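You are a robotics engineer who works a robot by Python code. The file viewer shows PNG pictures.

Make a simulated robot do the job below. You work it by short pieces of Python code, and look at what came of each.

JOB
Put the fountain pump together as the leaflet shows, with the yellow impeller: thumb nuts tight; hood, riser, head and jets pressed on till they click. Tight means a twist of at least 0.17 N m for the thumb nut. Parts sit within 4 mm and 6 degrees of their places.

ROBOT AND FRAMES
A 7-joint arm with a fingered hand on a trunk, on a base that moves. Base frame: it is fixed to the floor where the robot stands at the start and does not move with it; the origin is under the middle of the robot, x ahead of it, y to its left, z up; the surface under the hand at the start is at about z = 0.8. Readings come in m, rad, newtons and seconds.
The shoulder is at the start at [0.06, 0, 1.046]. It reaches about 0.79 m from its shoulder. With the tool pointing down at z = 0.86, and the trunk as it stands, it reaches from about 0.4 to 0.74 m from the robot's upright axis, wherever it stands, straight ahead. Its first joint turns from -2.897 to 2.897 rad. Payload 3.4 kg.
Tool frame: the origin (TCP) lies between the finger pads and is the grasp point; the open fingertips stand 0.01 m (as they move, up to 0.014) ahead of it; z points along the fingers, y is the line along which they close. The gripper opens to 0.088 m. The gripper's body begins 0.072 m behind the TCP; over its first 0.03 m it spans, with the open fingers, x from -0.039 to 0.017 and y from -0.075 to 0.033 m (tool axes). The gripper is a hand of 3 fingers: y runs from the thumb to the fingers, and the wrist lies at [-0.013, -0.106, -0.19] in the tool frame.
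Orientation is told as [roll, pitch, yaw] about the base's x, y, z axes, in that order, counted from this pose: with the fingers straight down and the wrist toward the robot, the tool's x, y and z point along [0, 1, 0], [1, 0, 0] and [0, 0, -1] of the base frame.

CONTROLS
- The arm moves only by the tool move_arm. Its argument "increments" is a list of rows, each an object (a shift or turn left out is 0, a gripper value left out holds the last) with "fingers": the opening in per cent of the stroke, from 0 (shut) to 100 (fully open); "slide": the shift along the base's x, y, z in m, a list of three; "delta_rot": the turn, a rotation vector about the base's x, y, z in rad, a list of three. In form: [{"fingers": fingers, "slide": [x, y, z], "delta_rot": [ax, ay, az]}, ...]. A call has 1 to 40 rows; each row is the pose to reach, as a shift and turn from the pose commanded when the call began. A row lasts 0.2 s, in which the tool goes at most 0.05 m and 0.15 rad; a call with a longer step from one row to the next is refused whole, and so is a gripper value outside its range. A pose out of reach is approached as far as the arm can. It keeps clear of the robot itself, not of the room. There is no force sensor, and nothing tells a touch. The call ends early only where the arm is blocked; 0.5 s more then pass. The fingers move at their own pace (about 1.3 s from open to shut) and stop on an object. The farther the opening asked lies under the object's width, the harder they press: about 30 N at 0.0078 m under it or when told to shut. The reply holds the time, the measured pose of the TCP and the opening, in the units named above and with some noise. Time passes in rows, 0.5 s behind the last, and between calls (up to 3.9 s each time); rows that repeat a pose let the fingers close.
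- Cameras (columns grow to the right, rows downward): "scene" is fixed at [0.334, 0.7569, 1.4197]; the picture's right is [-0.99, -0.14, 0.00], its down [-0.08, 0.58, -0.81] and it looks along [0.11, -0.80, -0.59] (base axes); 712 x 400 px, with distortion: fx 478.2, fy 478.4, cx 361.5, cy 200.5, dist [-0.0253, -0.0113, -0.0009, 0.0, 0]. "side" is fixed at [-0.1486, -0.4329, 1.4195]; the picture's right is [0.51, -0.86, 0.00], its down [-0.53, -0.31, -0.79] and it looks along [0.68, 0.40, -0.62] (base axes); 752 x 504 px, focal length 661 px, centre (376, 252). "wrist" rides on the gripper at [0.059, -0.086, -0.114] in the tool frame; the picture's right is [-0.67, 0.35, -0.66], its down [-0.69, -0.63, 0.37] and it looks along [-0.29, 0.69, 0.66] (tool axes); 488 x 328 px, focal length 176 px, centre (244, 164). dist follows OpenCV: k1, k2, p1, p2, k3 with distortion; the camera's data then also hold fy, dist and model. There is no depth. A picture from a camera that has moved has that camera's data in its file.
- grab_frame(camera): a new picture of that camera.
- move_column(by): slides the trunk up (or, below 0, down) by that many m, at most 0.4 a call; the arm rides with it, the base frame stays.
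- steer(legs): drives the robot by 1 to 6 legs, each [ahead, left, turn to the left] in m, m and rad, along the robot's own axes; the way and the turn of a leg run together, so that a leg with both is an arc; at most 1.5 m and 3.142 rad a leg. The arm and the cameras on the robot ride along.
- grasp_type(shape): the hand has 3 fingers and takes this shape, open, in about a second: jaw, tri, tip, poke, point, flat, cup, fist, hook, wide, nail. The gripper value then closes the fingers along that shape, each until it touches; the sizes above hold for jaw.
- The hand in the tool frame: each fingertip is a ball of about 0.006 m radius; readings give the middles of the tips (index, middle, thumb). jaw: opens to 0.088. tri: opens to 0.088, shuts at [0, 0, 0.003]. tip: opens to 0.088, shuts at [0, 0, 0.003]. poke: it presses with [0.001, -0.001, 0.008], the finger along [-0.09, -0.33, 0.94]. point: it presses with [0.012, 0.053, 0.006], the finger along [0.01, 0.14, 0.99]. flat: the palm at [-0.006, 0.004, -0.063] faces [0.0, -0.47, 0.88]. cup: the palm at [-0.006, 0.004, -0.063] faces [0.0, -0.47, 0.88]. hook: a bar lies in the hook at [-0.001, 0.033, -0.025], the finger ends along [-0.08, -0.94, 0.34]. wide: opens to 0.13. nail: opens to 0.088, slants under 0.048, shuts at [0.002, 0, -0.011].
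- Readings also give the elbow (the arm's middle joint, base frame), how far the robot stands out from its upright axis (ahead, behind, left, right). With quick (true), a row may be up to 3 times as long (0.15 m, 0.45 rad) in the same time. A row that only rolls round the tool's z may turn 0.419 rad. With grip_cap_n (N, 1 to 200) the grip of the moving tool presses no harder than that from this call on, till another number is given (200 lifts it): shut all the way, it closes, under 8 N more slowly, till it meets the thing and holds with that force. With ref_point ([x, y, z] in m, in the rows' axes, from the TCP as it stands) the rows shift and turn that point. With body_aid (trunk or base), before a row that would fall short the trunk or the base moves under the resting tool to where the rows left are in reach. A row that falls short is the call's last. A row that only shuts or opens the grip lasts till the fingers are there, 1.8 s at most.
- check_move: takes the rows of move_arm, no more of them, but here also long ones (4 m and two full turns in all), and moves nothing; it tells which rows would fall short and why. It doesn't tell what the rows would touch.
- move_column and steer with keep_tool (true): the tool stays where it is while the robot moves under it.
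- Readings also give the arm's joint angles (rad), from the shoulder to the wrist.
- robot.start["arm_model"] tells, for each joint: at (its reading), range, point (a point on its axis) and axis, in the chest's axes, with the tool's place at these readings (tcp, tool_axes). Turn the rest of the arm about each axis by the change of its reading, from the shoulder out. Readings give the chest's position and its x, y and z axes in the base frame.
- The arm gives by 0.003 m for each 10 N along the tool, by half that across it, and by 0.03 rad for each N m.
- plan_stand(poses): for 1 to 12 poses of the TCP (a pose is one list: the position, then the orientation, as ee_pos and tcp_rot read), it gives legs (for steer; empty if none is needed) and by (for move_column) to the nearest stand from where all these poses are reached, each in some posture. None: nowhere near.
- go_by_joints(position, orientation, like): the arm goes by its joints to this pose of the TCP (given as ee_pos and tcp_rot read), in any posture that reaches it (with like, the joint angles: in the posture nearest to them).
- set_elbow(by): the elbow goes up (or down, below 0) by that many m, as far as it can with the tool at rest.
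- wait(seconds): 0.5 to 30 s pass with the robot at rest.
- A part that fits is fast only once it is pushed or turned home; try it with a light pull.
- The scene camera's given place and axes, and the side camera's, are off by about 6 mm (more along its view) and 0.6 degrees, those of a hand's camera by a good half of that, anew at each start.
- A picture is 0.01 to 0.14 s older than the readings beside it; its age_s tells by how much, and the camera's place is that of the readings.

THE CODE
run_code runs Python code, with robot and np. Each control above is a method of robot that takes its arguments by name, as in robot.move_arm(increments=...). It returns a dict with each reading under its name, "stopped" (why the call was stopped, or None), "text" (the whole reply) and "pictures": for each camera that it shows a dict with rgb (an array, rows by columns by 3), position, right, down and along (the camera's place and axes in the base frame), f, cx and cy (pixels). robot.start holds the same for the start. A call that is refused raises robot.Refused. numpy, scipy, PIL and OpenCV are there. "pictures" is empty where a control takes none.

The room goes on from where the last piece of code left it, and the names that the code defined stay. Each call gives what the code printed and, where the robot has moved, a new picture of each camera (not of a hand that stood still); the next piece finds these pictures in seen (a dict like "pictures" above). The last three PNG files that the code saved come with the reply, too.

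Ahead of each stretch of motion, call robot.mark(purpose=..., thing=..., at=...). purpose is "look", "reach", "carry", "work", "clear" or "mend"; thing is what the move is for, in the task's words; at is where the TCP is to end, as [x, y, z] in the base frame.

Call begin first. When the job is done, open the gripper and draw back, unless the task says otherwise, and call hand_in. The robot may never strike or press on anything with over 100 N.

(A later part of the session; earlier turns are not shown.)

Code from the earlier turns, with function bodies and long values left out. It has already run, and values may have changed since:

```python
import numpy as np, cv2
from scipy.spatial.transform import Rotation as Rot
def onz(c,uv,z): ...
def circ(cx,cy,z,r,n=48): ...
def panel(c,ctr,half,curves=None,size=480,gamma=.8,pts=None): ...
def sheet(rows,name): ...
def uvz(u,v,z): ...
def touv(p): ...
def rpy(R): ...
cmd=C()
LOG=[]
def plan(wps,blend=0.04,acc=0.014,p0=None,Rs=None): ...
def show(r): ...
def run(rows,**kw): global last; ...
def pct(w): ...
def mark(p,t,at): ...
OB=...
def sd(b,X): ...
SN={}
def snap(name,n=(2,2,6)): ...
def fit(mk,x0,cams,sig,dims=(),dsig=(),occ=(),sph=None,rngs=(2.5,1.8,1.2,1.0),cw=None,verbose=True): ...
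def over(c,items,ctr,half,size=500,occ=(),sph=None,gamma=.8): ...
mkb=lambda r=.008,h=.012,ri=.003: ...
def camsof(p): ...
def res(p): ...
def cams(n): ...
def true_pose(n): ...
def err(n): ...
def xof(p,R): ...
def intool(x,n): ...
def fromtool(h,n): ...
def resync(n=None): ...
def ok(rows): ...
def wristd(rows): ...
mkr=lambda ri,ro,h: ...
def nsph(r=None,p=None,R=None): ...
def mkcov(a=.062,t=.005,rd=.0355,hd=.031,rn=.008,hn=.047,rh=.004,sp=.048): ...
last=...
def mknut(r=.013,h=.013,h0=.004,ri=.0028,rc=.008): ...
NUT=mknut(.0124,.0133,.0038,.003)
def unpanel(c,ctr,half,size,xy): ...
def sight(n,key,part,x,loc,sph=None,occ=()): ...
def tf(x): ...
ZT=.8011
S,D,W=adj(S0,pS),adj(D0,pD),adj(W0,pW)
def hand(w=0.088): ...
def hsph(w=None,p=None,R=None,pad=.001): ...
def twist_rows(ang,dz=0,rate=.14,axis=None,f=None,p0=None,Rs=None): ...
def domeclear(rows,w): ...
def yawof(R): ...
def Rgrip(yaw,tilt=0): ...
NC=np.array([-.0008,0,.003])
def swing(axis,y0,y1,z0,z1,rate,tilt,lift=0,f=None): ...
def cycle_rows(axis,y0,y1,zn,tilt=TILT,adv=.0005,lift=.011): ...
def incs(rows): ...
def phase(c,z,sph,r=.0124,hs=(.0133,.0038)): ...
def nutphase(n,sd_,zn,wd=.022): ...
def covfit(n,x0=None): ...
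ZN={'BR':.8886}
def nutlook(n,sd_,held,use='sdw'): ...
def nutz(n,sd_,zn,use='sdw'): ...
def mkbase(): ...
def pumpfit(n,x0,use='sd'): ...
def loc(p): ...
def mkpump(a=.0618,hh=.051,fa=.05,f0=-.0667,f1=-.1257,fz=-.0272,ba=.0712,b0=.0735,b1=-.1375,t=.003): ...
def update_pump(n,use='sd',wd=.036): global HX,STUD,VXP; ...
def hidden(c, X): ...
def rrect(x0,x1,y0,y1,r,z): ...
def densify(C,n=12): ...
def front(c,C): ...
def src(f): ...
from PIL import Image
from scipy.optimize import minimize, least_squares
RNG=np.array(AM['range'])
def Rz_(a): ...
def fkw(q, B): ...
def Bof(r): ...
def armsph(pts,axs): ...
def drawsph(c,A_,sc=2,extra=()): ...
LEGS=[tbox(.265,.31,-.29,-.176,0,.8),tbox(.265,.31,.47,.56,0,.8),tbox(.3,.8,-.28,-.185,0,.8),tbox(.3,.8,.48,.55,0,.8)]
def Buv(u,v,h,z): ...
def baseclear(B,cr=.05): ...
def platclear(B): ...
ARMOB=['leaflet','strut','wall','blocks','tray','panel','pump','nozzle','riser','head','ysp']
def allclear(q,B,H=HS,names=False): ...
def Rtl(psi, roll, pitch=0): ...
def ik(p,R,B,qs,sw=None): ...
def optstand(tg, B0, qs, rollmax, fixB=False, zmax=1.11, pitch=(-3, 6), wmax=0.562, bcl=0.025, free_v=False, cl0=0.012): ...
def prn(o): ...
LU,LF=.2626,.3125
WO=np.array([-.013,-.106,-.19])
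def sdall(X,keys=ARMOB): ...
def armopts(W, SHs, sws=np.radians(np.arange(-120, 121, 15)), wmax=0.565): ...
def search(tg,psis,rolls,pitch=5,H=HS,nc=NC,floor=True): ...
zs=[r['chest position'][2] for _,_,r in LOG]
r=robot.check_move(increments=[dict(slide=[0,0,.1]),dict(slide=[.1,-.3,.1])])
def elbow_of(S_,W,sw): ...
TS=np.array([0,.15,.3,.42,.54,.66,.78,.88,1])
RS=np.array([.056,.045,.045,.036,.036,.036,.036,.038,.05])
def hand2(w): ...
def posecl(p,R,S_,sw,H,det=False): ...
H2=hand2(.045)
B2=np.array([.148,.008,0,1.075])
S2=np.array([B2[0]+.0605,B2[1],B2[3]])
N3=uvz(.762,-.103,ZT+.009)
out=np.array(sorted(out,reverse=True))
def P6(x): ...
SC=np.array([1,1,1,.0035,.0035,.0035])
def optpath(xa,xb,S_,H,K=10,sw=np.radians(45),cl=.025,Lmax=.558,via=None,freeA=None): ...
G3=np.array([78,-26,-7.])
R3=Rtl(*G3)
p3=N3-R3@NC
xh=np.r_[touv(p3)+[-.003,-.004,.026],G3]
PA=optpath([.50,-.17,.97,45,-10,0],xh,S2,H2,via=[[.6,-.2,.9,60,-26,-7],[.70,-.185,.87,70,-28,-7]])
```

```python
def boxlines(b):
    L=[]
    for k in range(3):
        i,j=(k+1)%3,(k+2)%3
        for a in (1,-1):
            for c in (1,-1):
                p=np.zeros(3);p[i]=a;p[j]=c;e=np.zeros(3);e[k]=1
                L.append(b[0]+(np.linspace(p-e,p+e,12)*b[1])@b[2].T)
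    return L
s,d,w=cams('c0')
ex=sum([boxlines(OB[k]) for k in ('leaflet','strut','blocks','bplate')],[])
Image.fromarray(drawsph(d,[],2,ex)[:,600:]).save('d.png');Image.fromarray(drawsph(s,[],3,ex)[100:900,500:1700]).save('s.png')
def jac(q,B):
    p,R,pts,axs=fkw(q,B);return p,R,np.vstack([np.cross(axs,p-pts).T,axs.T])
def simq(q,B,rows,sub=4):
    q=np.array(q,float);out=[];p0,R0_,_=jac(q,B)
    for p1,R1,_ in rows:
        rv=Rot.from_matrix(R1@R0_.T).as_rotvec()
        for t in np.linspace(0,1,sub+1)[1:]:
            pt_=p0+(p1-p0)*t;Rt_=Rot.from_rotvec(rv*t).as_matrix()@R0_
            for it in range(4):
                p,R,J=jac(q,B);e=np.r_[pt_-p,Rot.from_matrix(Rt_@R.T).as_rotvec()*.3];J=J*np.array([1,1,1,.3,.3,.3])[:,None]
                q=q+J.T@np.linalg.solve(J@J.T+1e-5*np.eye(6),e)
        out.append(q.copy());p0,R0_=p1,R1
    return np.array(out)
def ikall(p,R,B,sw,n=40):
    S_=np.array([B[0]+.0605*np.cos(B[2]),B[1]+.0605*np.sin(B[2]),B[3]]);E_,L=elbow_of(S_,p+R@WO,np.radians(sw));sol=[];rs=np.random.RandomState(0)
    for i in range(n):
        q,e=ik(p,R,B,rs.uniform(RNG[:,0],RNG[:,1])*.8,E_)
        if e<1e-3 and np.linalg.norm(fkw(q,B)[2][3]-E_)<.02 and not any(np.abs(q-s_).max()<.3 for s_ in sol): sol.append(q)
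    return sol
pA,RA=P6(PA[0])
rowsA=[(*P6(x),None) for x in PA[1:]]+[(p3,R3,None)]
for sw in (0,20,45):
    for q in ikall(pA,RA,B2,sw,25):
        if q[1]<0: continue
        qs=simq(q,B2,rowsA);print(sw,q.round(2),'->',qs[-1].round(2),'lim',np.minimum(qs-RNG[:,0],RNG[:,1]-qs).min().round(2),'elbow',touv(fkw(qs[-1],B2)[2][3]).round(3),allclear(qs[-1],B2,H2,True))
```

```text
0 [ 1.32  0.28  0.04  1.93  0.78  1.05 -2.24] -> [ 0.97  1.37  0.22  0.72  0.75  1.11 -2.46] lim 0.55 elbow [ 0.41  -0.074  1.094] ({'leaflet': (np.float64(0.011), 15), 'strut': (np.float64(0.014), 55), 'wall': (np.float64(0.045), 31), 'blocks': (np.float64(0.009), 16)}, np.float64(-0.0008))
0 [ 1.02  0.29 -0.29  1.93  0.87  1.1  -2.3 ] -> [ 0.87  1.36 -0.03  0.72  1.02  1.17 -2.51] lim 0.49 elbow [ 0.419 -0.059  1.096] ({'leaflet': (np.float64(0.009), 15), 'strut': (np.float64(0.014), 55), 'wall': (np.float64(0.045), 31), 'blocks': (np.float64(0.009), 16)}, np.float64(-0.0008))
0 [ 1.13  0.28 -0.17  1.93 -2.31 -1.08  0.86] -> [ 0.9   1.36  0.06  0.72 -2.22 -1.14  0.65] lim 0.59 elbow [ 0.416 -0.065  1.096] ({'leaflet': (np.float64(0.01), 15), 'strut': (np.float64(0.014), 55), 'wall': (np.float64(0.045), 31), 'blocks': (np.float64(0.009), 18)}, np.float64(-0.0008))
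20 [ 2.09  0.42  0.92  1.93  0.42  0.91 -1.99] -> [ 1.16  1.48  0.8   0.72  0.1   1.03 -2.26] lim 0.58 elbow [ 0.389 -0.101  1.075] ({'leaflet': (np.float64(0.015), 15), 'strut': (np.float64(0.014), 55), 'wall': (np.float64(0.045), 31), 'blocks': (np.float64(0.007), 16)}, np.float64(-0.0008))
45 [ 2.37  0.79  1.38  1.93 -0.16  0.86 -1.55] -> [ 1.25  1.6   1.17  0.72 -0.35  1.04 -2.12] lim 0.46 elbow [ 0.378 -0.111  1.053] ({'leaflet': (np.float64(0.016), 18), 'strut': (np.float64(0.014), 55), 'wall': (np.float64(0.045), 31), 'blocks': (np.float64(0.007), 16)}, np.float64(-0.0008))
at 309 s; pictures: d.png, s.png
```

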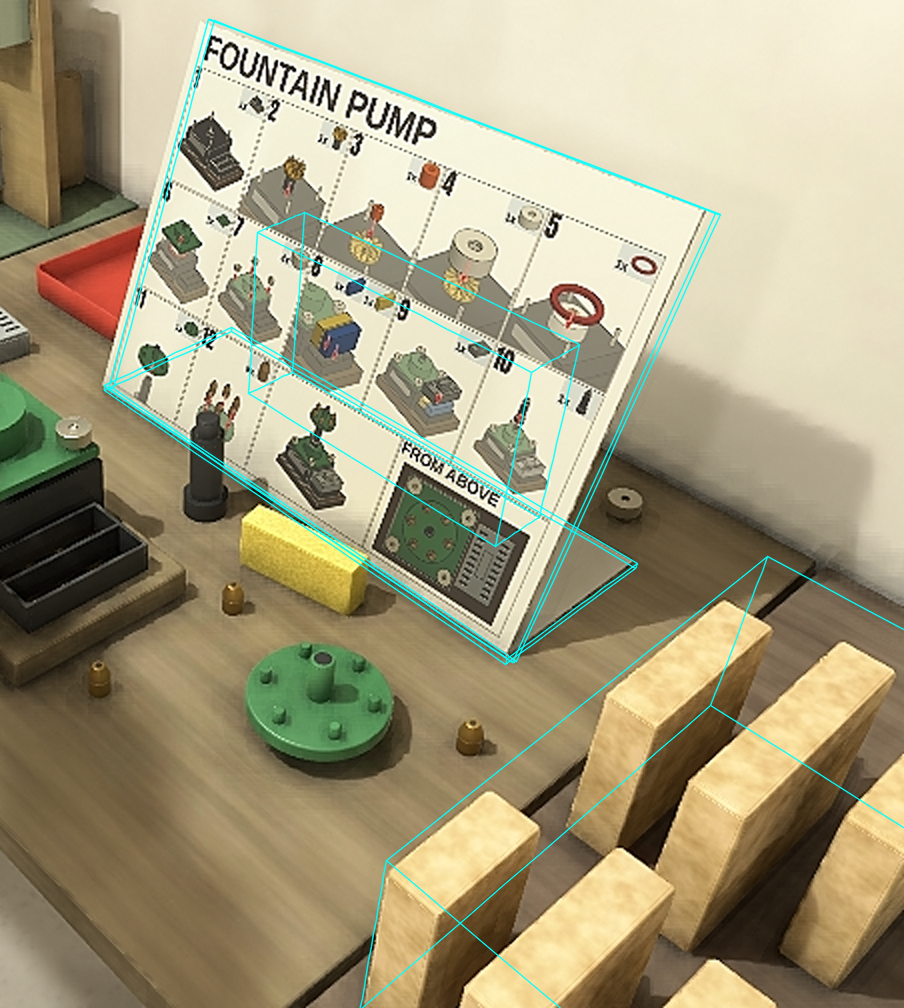

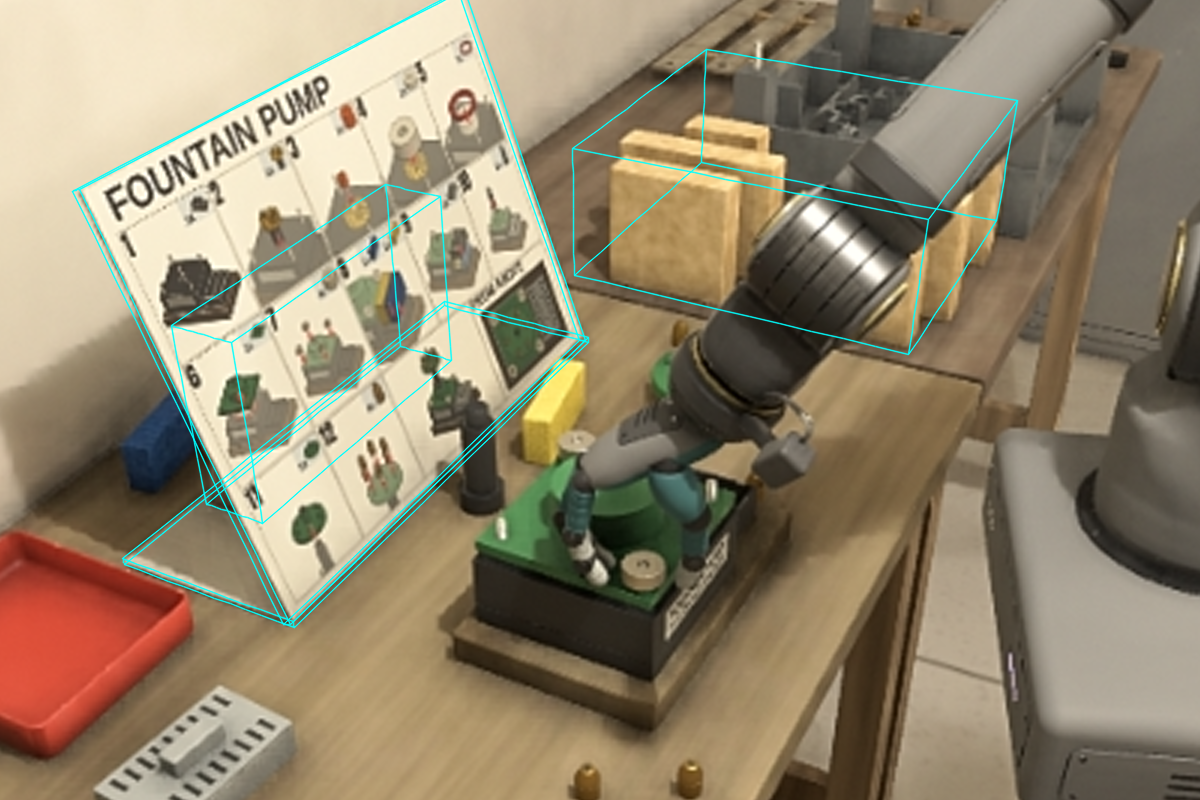

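```python
B1=Bof(last);B1u=B1+[0,0,0,.031]
lift=plan([dict(p=cmd.p+[0,0,.03],v=.02),dict(p=[.42,.085,.975],R=Rgrip(15,0))])
ql=simq(last['joint angles'],B1,lift);print(ql[-1].round(2),wristd(lift),ok(lift))
qA=ik(pA,RA,B2,np.array([1.5,.3,.25,1.93,.7,1.0,-2.2]),elbow_of(S2,pA+RA@WO,np.radians(5))[0])[0];print(qA.round(2))
for t in np.linspace(0,1,11):
    q=ql[-1]+(qA-ql[-1])*t;p,R,pts,_=fkw(q,B1u);print(p.round(3),touv(p).round(3),np.degrees(rpy(R)).round(0),pts[3].round(2),allclear(q,B1u,hand2(.088),True))
```

```text
[-1.42 -0.47 -1.1   2.33 -0.91  0.51  0.66] (np.float64(0.278), np.float64(0.291)) True
[ 1.54  0.29  0.29  1.93  0.71  1.01 -2.2 ]
[0.42  0.085 1.006] [0.369 0.217 1.006] [-0. -0. 15.] [ 0.07 -0.11  1.31] ({}, np.float64(0.1957))
[0.425 0.016 1.019] [0.397 0.153 1.019] [-8.  3. 12.] [ 0.05 -0.08  1.32] ({}, np.float64(0.2056))
[ 0.417 -0.046  1.026] [0.409 0.093 1.026] [-14.   7.  10.] [ 0.04 -0.06  1.33] ({}, np.float64(0.2082))
[ 0.401 -0.098  1.027] [0.411 0.038 1.027] [-18.  13.   9.] [ 0.04 -0.04  1.33] ({}, np.float64(0.204))
[ 0.38  -0.142  1.022] [ 0.406 -0.01   1.022] [-19.  19.   9.] [ 0.05 -0.02  1.34] ({}, np.float64(0.1944))
[ 0.358 -0.178  1.013] [ 0.397 -0.052  1.013] [-17.  24.  12.] [ 0.07 -0.01  1.34] ({}, np.float64(0.1813))
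[ 0.337 -0.21   1.   ] [ 0.387 -0.088  1.   ] [-12.  26.  16.] [ 0.08 -0.02  1.34] ({}, np.float64(0.1672))
[ 0.318 -0.237  0.986] [ 0.378 -0.121  0.986] [-7. 24. 21.] [ 0.1  -0.03  1.33] ({}, np.float64(0.1551))
[ 0.301 -0.265  0.974] [ 0.37  -0.152  0.974] [-4. 19. 24.] [ 0.1  -0.06  1.33] ({}, np.float64(0.1478))
[ 0.286 -0.295  0.967] [ 0.366 -0.186  0.967] [-5. 10. 26.] [ 0.09 -0.08  1.32] ({}, np.float64(0.1483))
[ 0.269 -0.33   0.97 ] [ 0.362 -0.225  0.97 ] [-10.  -0.  26.] [ 0.07 -0.1   1.32] ({'blocks': (np.float64(0.036), 43)}, np.float64(0.1591))
at 309 s; pictures: scene, wrist, side
```

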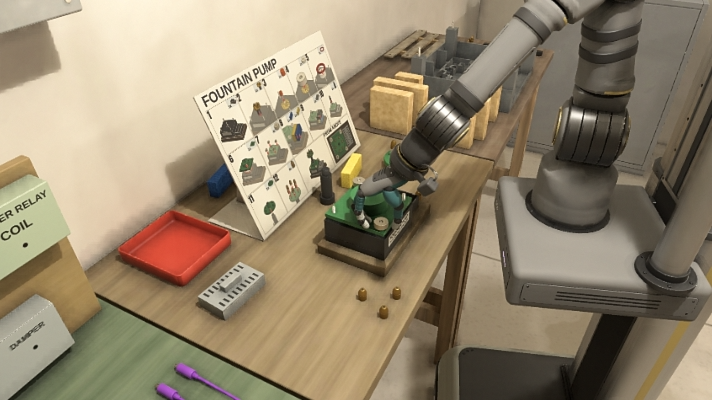

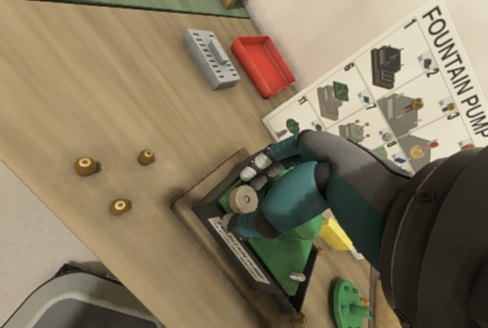

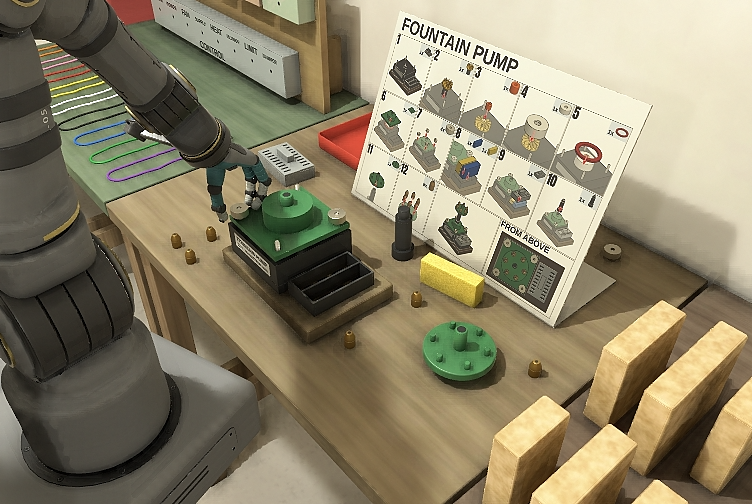

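```python
ZN['FL']=.8888;ZN['BR']=.8888
N3x=fit(NUT,np.r_[uvz(.762,-.103,ZT),0,0,0],[cams('c0')[1]],[.004,.004,1e-5]);print(touv(N3x[:3]))
lift=plan([dict(p=cmd.p+[0,0,.028],v=.02),dict(p=[.412,.09,.962],R=Rgrip(12,0))])
assert ok(lift)
mark('clear','thumb nut',[.412,.09,.962]);run(lift)
pA0=pA-np.r_[B2[:2],0]
mark('reach','thumb nut',pA0)
last=robot.move_column(by=.031);print(last['chest position'],last['ee_pos'],last['stopped'])
last=robot.go_by_joints(position=[float(x) for x in pA0],orientation=[float(x) for x in rpy(RA)],like=[float(x) for x in qA]);cmd.p,cmd.R=pA0.copy(),RA.copy();show(last)
last=robot.grasp_type(shape='tip');print(last['text'])
```

```text
fit [ 0.6864 -0.346   0.8011] tilt [-0.  0.  0.] dims [] sd mm [0.29 0.22 0.01] [0. 0. 0.] n [59]
[ 0.7616 -0.1036  0.8011]
t 311.1 ee [0.4094, 0.0882, 0.9622] err mm [-2.6 -1.8  0.2] rot err [-0.008 -0.003  0.009] w 0.0371 stopped None
   q [-1.375, -0.414, -1.047, 2.391, -0.972, 0.459, 0.81] elbow [0.0716, -0.0919, 1.2909] chest z 1.0461 tips [[0.004, 0.024, 0.0028], [-0.0099, 0.0244, 0.0034], [-0.0002, -0.0255, 0.0014]]
[0.0001, 0.0002, 1.0749] [0.4112, 0.0886, 0.9933] None
t 317.6 ee [0.2703, -0.3314, 0.9701] err mm [0.9 0.1 0.1] rot err [0.001 0.002 0.001] w 0.0371 stopped None
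   q [1.508, 0.291, 0.253, 1.925, 0.716, 1.011, -2.196] elbow [0.0775, -0.1083, 1.3151] chest z 1.0756 tips [[0.004, 0.024, 0.0028], [-0.0099, 0.0244, 0.0034], [-0.0002, -0.0255, 0.0014]]
t: 318.5
ee_pos: [0.2703, -0.3313, 0.97]
tcp_rot: [-0.173, 0.001, 0.455]
gripper_width: 0.0769
shape: tip
fingertips: [[0.0005, 0.0491, 0.0024], [-0.0079, -0.0035, -0.0355], [0.0002, -0.0501, 0.0005]]
joint angles: [1.508, 0.291, 0.253, 1.925, 0.716, 1.011, -2.196]
elbow: [0.0775, -0.1083, 1.3151]
trunk travel left (down, up): [-0.55, 0.04]
robot x, y, heading: [-0.0, -0.0012, -0.005]
stands out: [0.323, 0.245, 0.238, 0.406]
chest position: [-0.0003, -0.0, 1.0756]
chest axes: [[1.0, 0.0, 0.0007], [0.0, 1.0, 0.0001], [-0.0007, -0.0001, 1.0]]
at 319 s; pictures: scene, wrist, side
```

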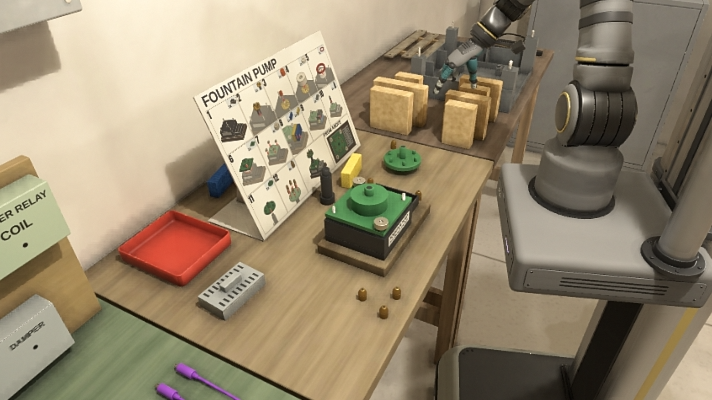

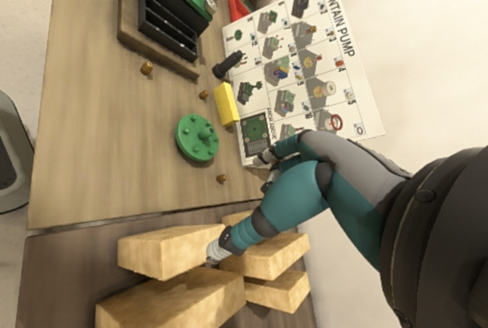

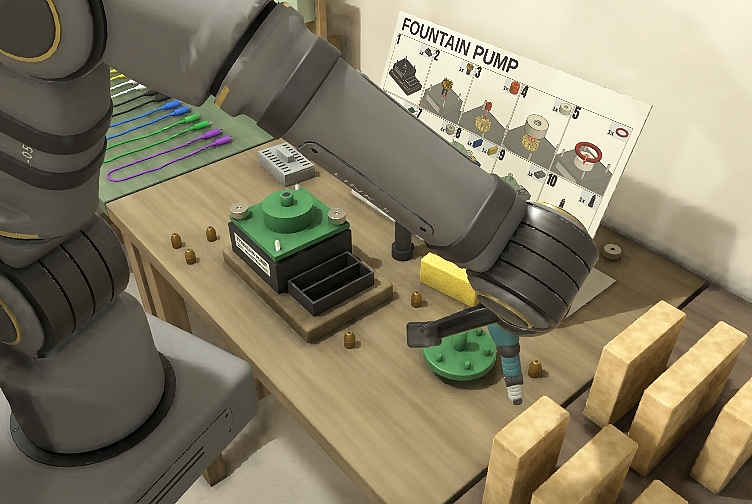

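```python
s,d,w=snap('a0');update_pump('a0',wd=.077)
dzc=last['chest position'][2]-1.0442
ex=[densify(rrect(-.12,.177,-.1,.2,.025,z+dzc)) for z in (.828,.885)]+[densify(rrect(-.245,.245,-.238,.238,.05,z)) for z in (.03,.18)]+boxlines(LEGS[0])
sheet([[panel(s,[.16,.05,.87],.2,ex,600),panel(d,[.17,-.08,.87],.1,ex,600)]],'a.png')
sheet([[panel(s,[.22,-.22,.2],.3,ex,600),panel(w,[.2,-.2,.15],.35,ex,600)]],'b.png')
```

```text
pump moved [0.1 0. ] -0.05 total [-1.  -1.9] 0.58
at 321 s; pictures: a.png, b.png
```

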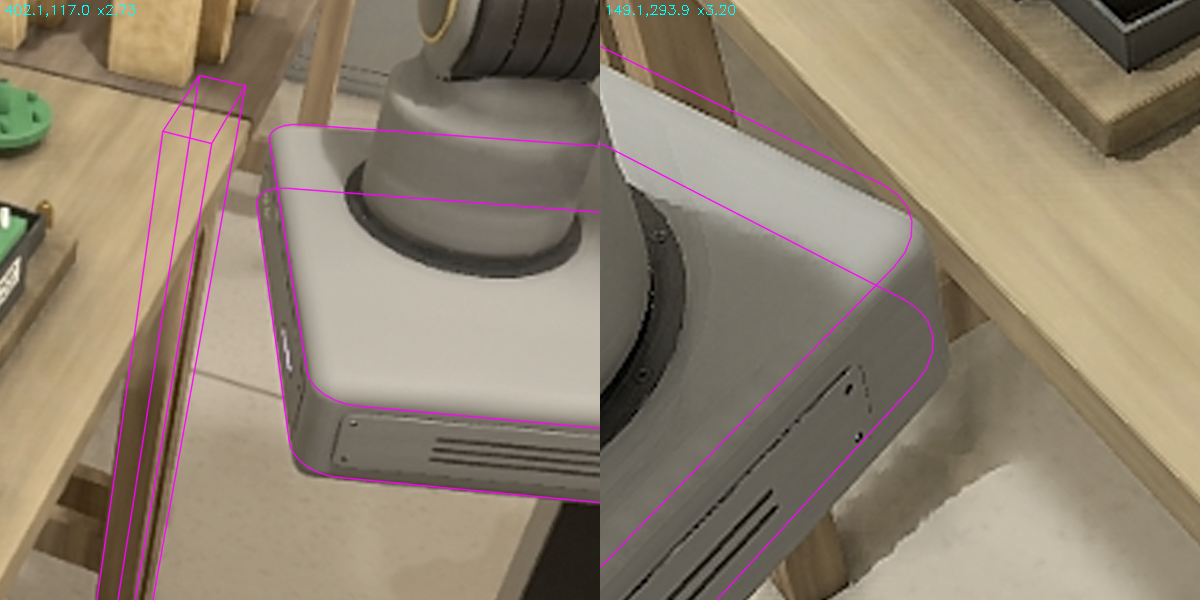

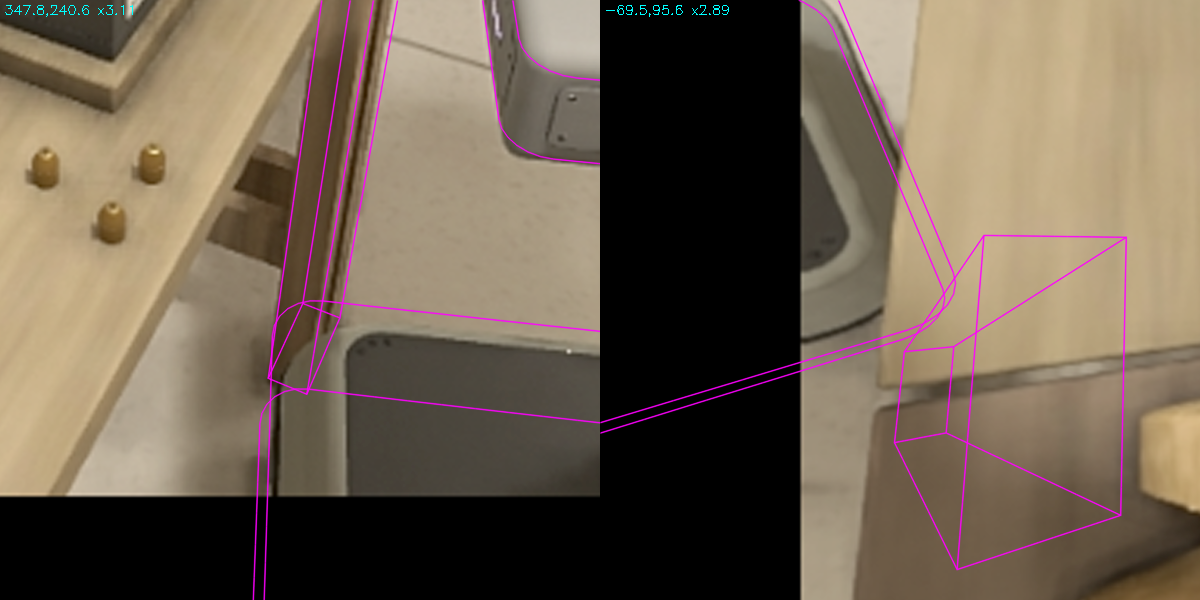

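```python
mark('reach','thumb nut',pA)
last=robot.steer(legs=[[.145,.004,0]]);print(last['text'])
s,d,w=snap('a1');print(true_pose('a1')[0],err('a1'))
```

```text
t: 323.0
ee_pos: [0.4153, -0.3293, 0.97]
tcp_rot: [-0.173, 0.001, 0.455]
gripper_width: 0.0811
shape: tip
fingertips: [[0.0005, 0.0488, 0.0012], [-0.0076, -0.003, -0.0391], [0.0002, -0.0501, 0.0005]]
joint angles: [1.51, 0.288, 0.253, 1.927, 0.716, 1.012, -2.196]
elbow: [0.2212, -0.1007, 1.3177]
trunk travel left (down, up): [-0.549, 0.041]
robot x, y, heading: [0.1444, 0.0039, -0.001]
stands out: [0.322, 0.264, 0.242, 0.405]
chest position: [0.1441, 0.0027, 1.0753]
chest axes: [[1.0, 0.0, 0.0016], [0.0, 1.0, 0.0], [-0.0016, 0.0, 1.0]]
[ 0.4169 -0.3281  0.97  ] [0.1474 0.0034 0.    ]
at 324 s; pictures: scene, wrist, side
```

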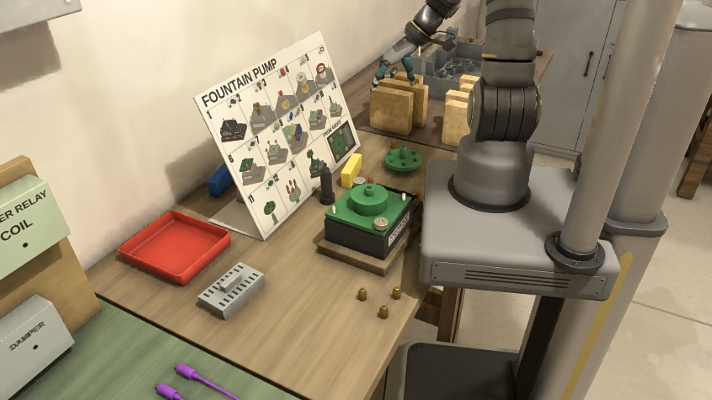

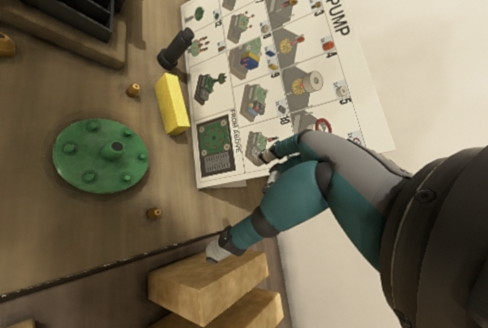

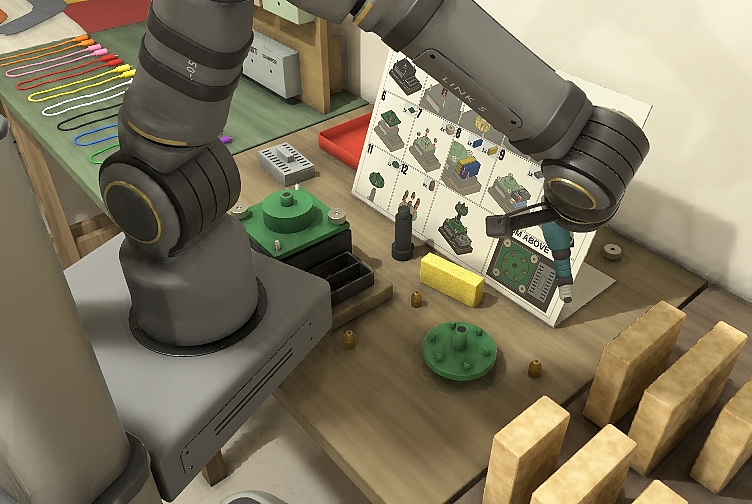

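```python
resync('a1');B2=Bof(last);S2=np.array([B2[0]+.0605,B2[1],B2[3]])
LC=np.array([uvz(.569,.277,.805),uvz(.574,-.1445,.805),uvz(.679,-.141,1.086),uvz(.675,.279,1.086),uvz(.569,.277,.805)])
s,d,w=cams('a1');Image.fromarray(drawsph(w,[],3,[densify(LC),circ(.3812,-.2383,.826,.045)])).save('w.png')
wps=[dict(p=P6(x)[0],R=P6(x)[1],f=pct(.04),v=.035 if i<5 else .02) for i,x in enumerate(PA[1:])]
rows=plan(wps,blend=.015);print(len(rows),ok(rows),wristd(rows))
qs=simq(last['joint angles'],B2,rows)
for q in qs[::2]: print(q.round(2),allclear(q,B2,H2,True))
```

```text
17 True (np.float64(0.394), np.float64(0.553))
[ 1.5   0.33  0.26  1.88  0.72  1.01 -2.21] ({}, np.float64(0.1561))
[ 1.46  0.55  0.28  1.63  0.72  1.05 -2.18] ({'leaflet': (np.float64(0.047), 38), 'blocks': (np.float64(0.034), 43)}, np.float64(0.1453))
[ 1.35  0.78  0.28  1.32  0.69  1.1  -2.07] ({'leaflet': (np.float64(0.017), 26), 'blocks': (np.float64(0.021), 43)}, np.float64(0.1334))
[ 1.27  0.91  0.29  1.16  0.67  1.1  -2.05] ({'leaflet': (np.float64(0.022), 29), 'blocks': (np.float64(0.02), 46)}, np.float64(0.1142))
[ 1.21  1.02  0.3   1.04  0.64  1.09 -2.09] ({'leaflet': (np.float64(0.025), 55), 'blocks': (np.float64(0.034), 50)}, np.float64(0.0893))
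[ 1.16  1.11  0.31  0.96  0.62  1.08 -2.17] ({'leaflet': (np.float64(0.033), 56), 'blocks': (np.float64(0.029), 66)}, np.float64(0.0661))
[ 1.11  1.19  0.33  0.89  0.6   1.08 -2.25] ({'leaflet': (np.float64(0.025), 59), 'strut': (np.float64(0.04), 26), 'blocks': (np.float64(0.024), 66)}, np.float64(0.0487))
[ 1.07  1.27  0.36  0.82  0.59  1.08 -2.34] ({'leaflet': (np.float64(0.022), 60), 'strut': (np.float64(0.025), 28), 'blocks': (np.float64(0.032), 16)}, np.float64(0.0337))
[ 1.04  1.3   0.38  0.8   0.59  1.07 -2.4 ] ({'leaflet': (np.float64(0.016), 66), 'strut': (np.float64(0.015), 30), 'wall': (np.float64(0.048), 31), 'blocks': (np.float64(0.027), 16)}, np.float64(0.0252))
at 326 s; pictures: scene, wrist, side, w.png
```

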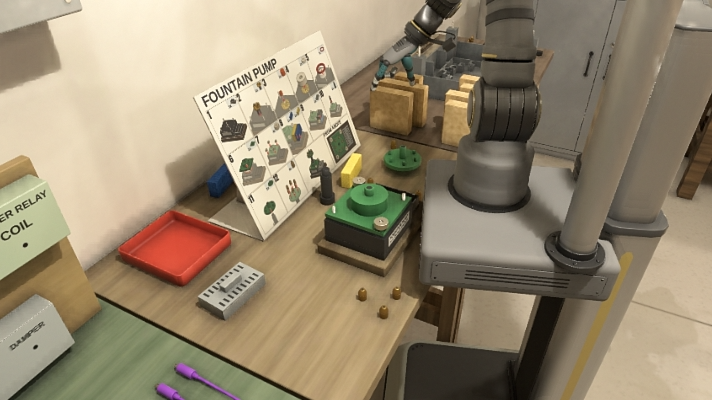

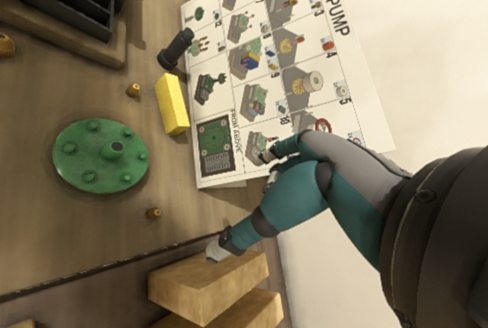

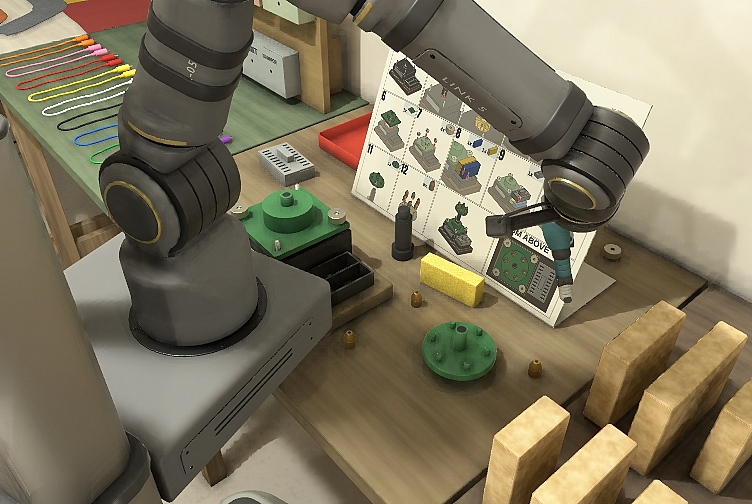

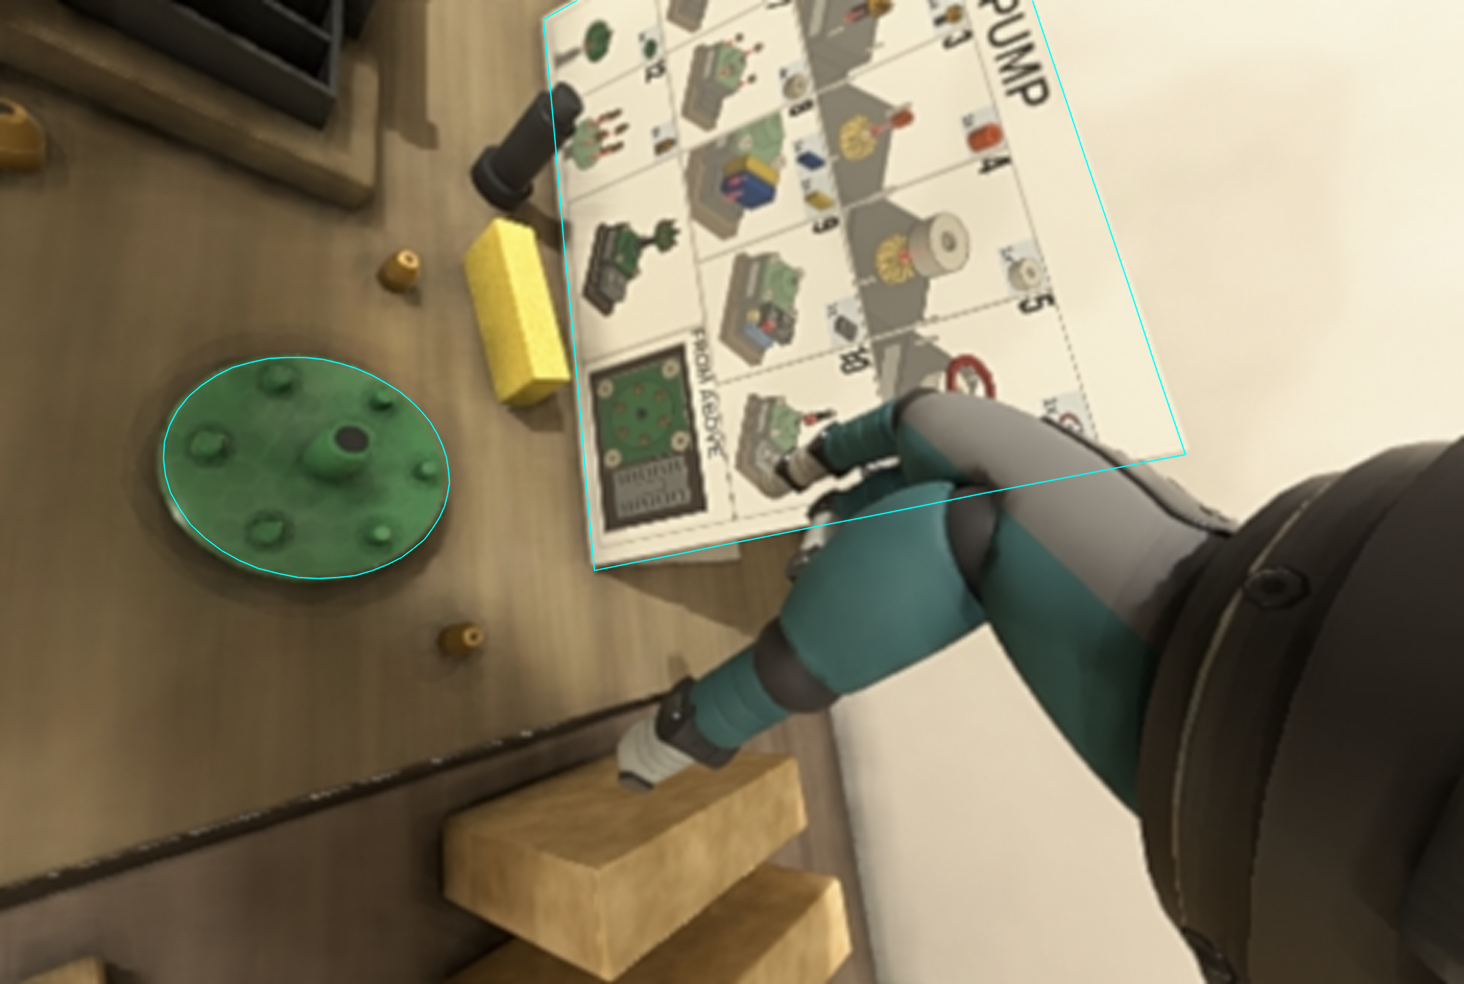

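```python
hc=[.3812,-.2383,.818]
sheet([[panel(cams('a1')[2],hc,.065,None,560,.6),panel(cams('a0')[2],hc,.065,None,560,.6)],[panel(cams('a1')[0],hc,.065,None,560,.6),panel(cams('a1')[1],hc,.065,None,560,.6)]],'a.png')
```

```text
at 326 s; pictures: a.png
```

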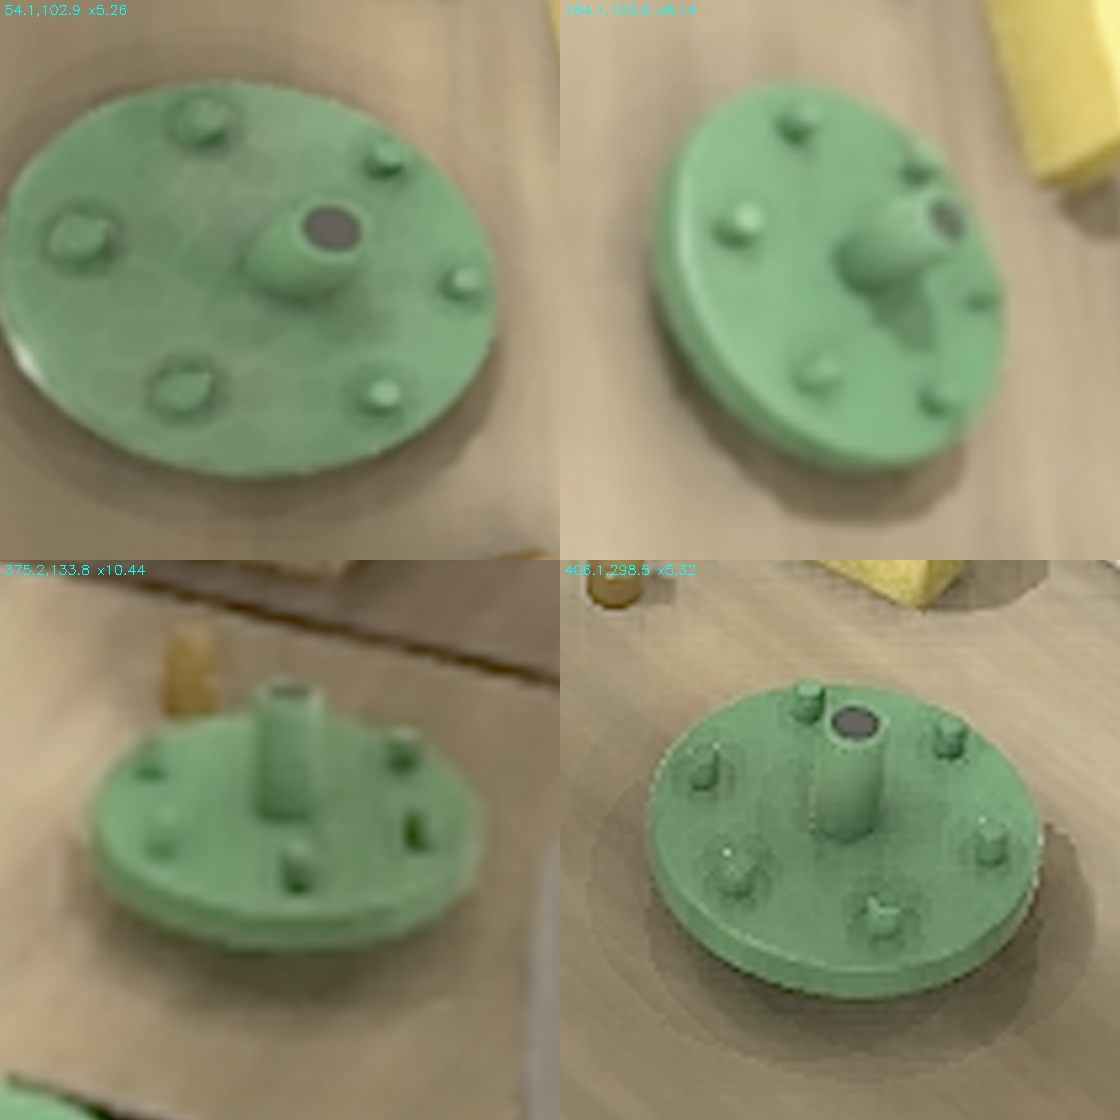

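```python
mark('reach','thumb nut',p3)
run(rows)
s,d,w=snap('a2');print(err('a2'))
Image.fromarray(panel(w,uvz(.77,0,.8),.25,None,1100,.6)).save('w.png')
sheet([[panel(d,N3,.12,None,600),panel(s,uvz(.66,-.15,.95),.2,None,600)]],'a.png')
```

```text
t 330.2 ee [0.6801, -0.348, 0.838] err mm [-0.8 -0.5 -0.4] rot err [-0.001  0.002 -0.002] w 0.0401 stopped None
   q [1.045, 1.295, 0.386, 0.813, 0.581, 1.063, -2.395] elbow [0.3481, -0.2128, 1.1162] chest z 1.0764 tips [[0.0005, 0.0263, 0.0029], [-0.0076, -0.003, -0.0391], [0.0, -0.0272, 0.0032]]
[ 0.0004 -0.0002  0.0004]
at 330 s; pictures: scene, wrist, side, w.png, a.png
```

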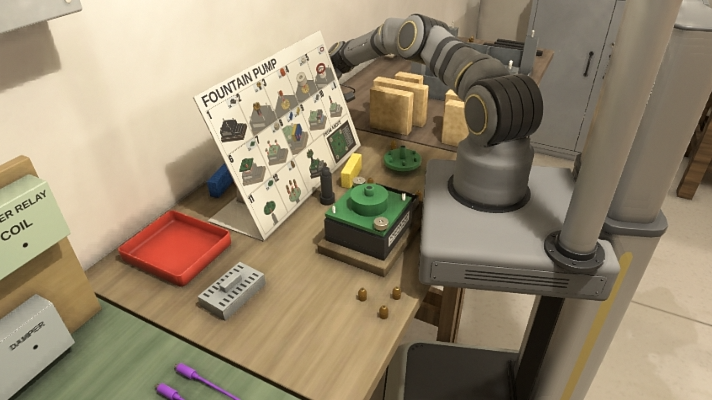

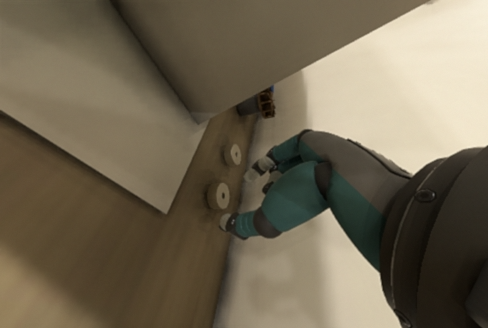

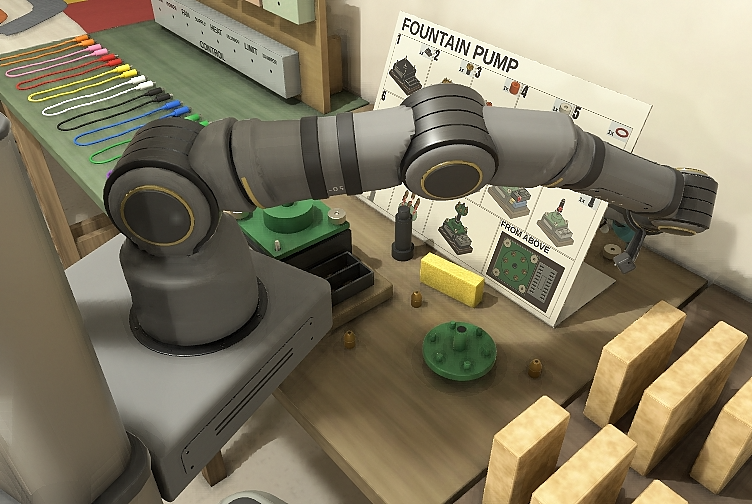

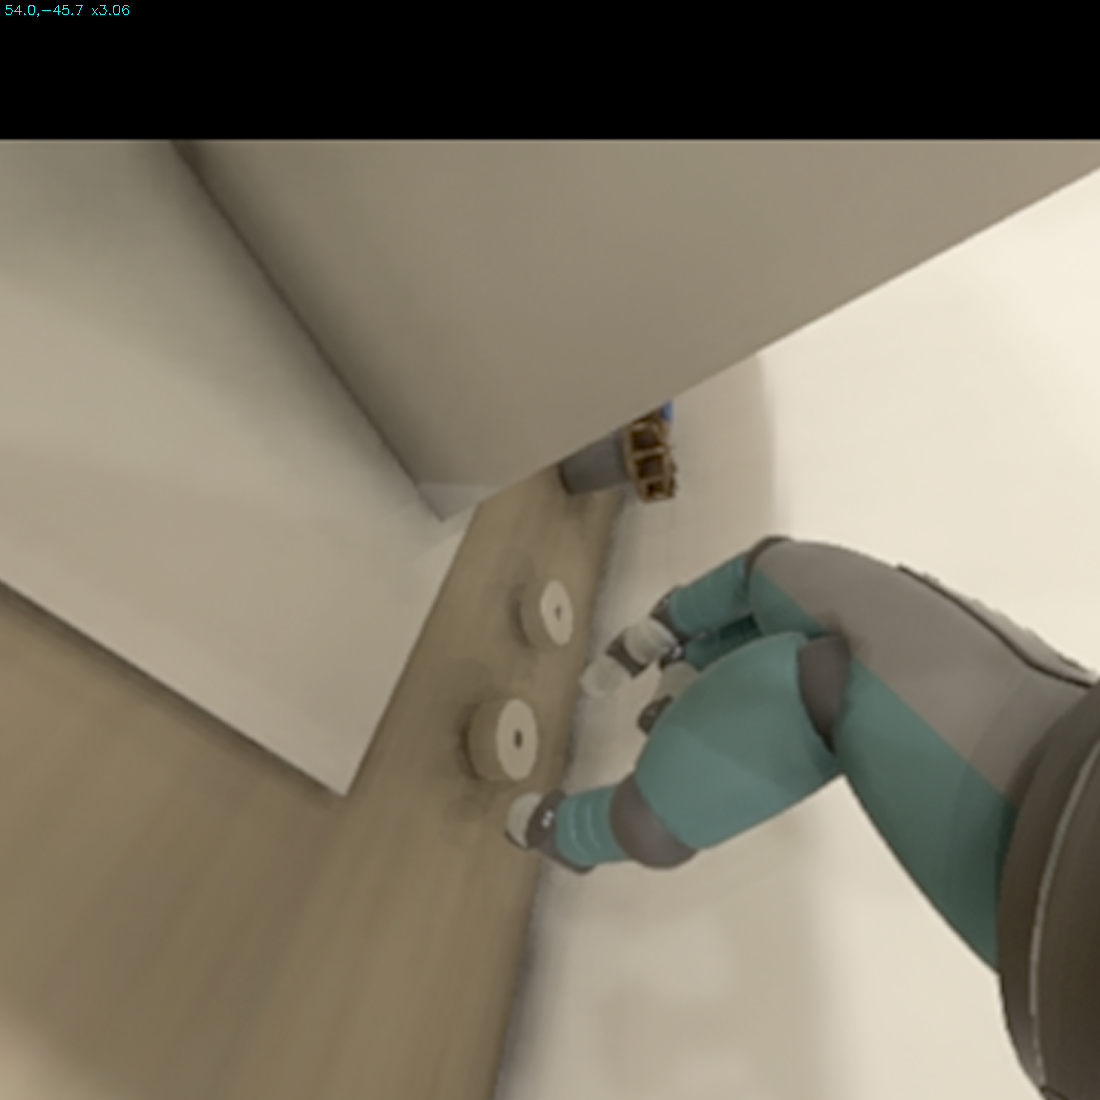

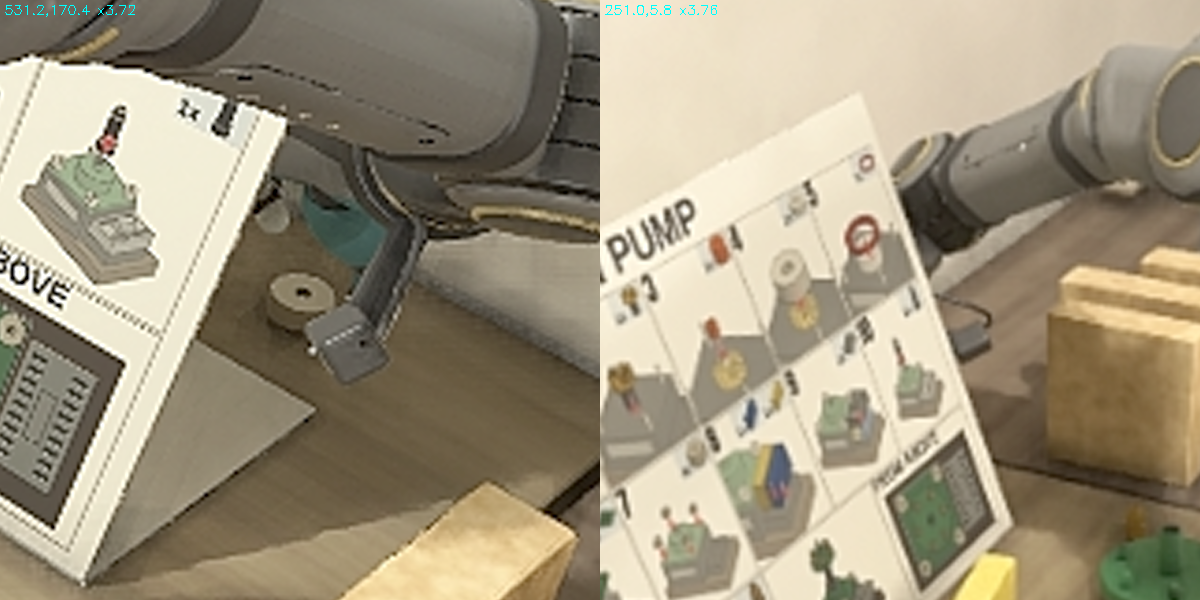

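```python
s,d,w=cams('a2');sph=hsph(.04)
n3=fit(NUT,N3x,[w,d],[.003,.003,1e-5],sph=sph);print(touv(n3[:3]))
uv4=unpanel(w,uvz(.77,0,.8),.25,1100,(557,612));g=onz(w,uv4,ZT+.0133);g[2]=ZT
n4=fit(NUT,np.r_[g,0,0,0],[w],[.004,.004,1e-5],sph=sph);print(touv(n4[:3]))
uvi=unpanel(w,uvz(.77,0,.8),.25,1100,(568,478));gi=onz(w,uvi,ZT);print('imp2',touv(gi))
print(list(SN.keys())[:12])
k0=list(SN.keys())[0]
sheet([[panel(w,gi+[0,0,.025],.05,None,450,1),panel(cams(k0)[2],[.64,.11,.83],.04,None,450,1),panel(D,[.64,.11,.83],.04,None,450,1)],[panel(S,[.64,.11,.83],.04,None,450,1),over(w,[(NUT,n3),(NUT,n4)],(n3[:3]+n4[:3])/2,.05,450),panel(cams('a1')[2],uvz(.62,.14,.99),.05,None,450,1)]],'a.png')
```

```text
fit [ 0.6897 -0.3444  0.8011] tilt [-0. -0.  0.] dims [] sd mm [0.2  0.14 0.01] [0. 0. 0.] n [78, 44]
[ 0.7642 -0.1011  0.8011]
fit [ 0.7121 -0.2906  0.8011] tilt [ 0. -0.  0.] dims [] sd mm [0.33 0.23 0.01] [0. 0. 0.] n [62]
[ 0.768  -0.0429  0.8011]
imp2 [0.7652 0.0486 0.8011]
['imp_pre', 'imp_grip', 'imp_over', 'imp_in', 'imp_dn', 'bush_pre', 'start', 'bush_grip', 'bush_over', 'bush_in', 'cap_pre', 'cap_grip']
at 330 s; pictures: a.png
```

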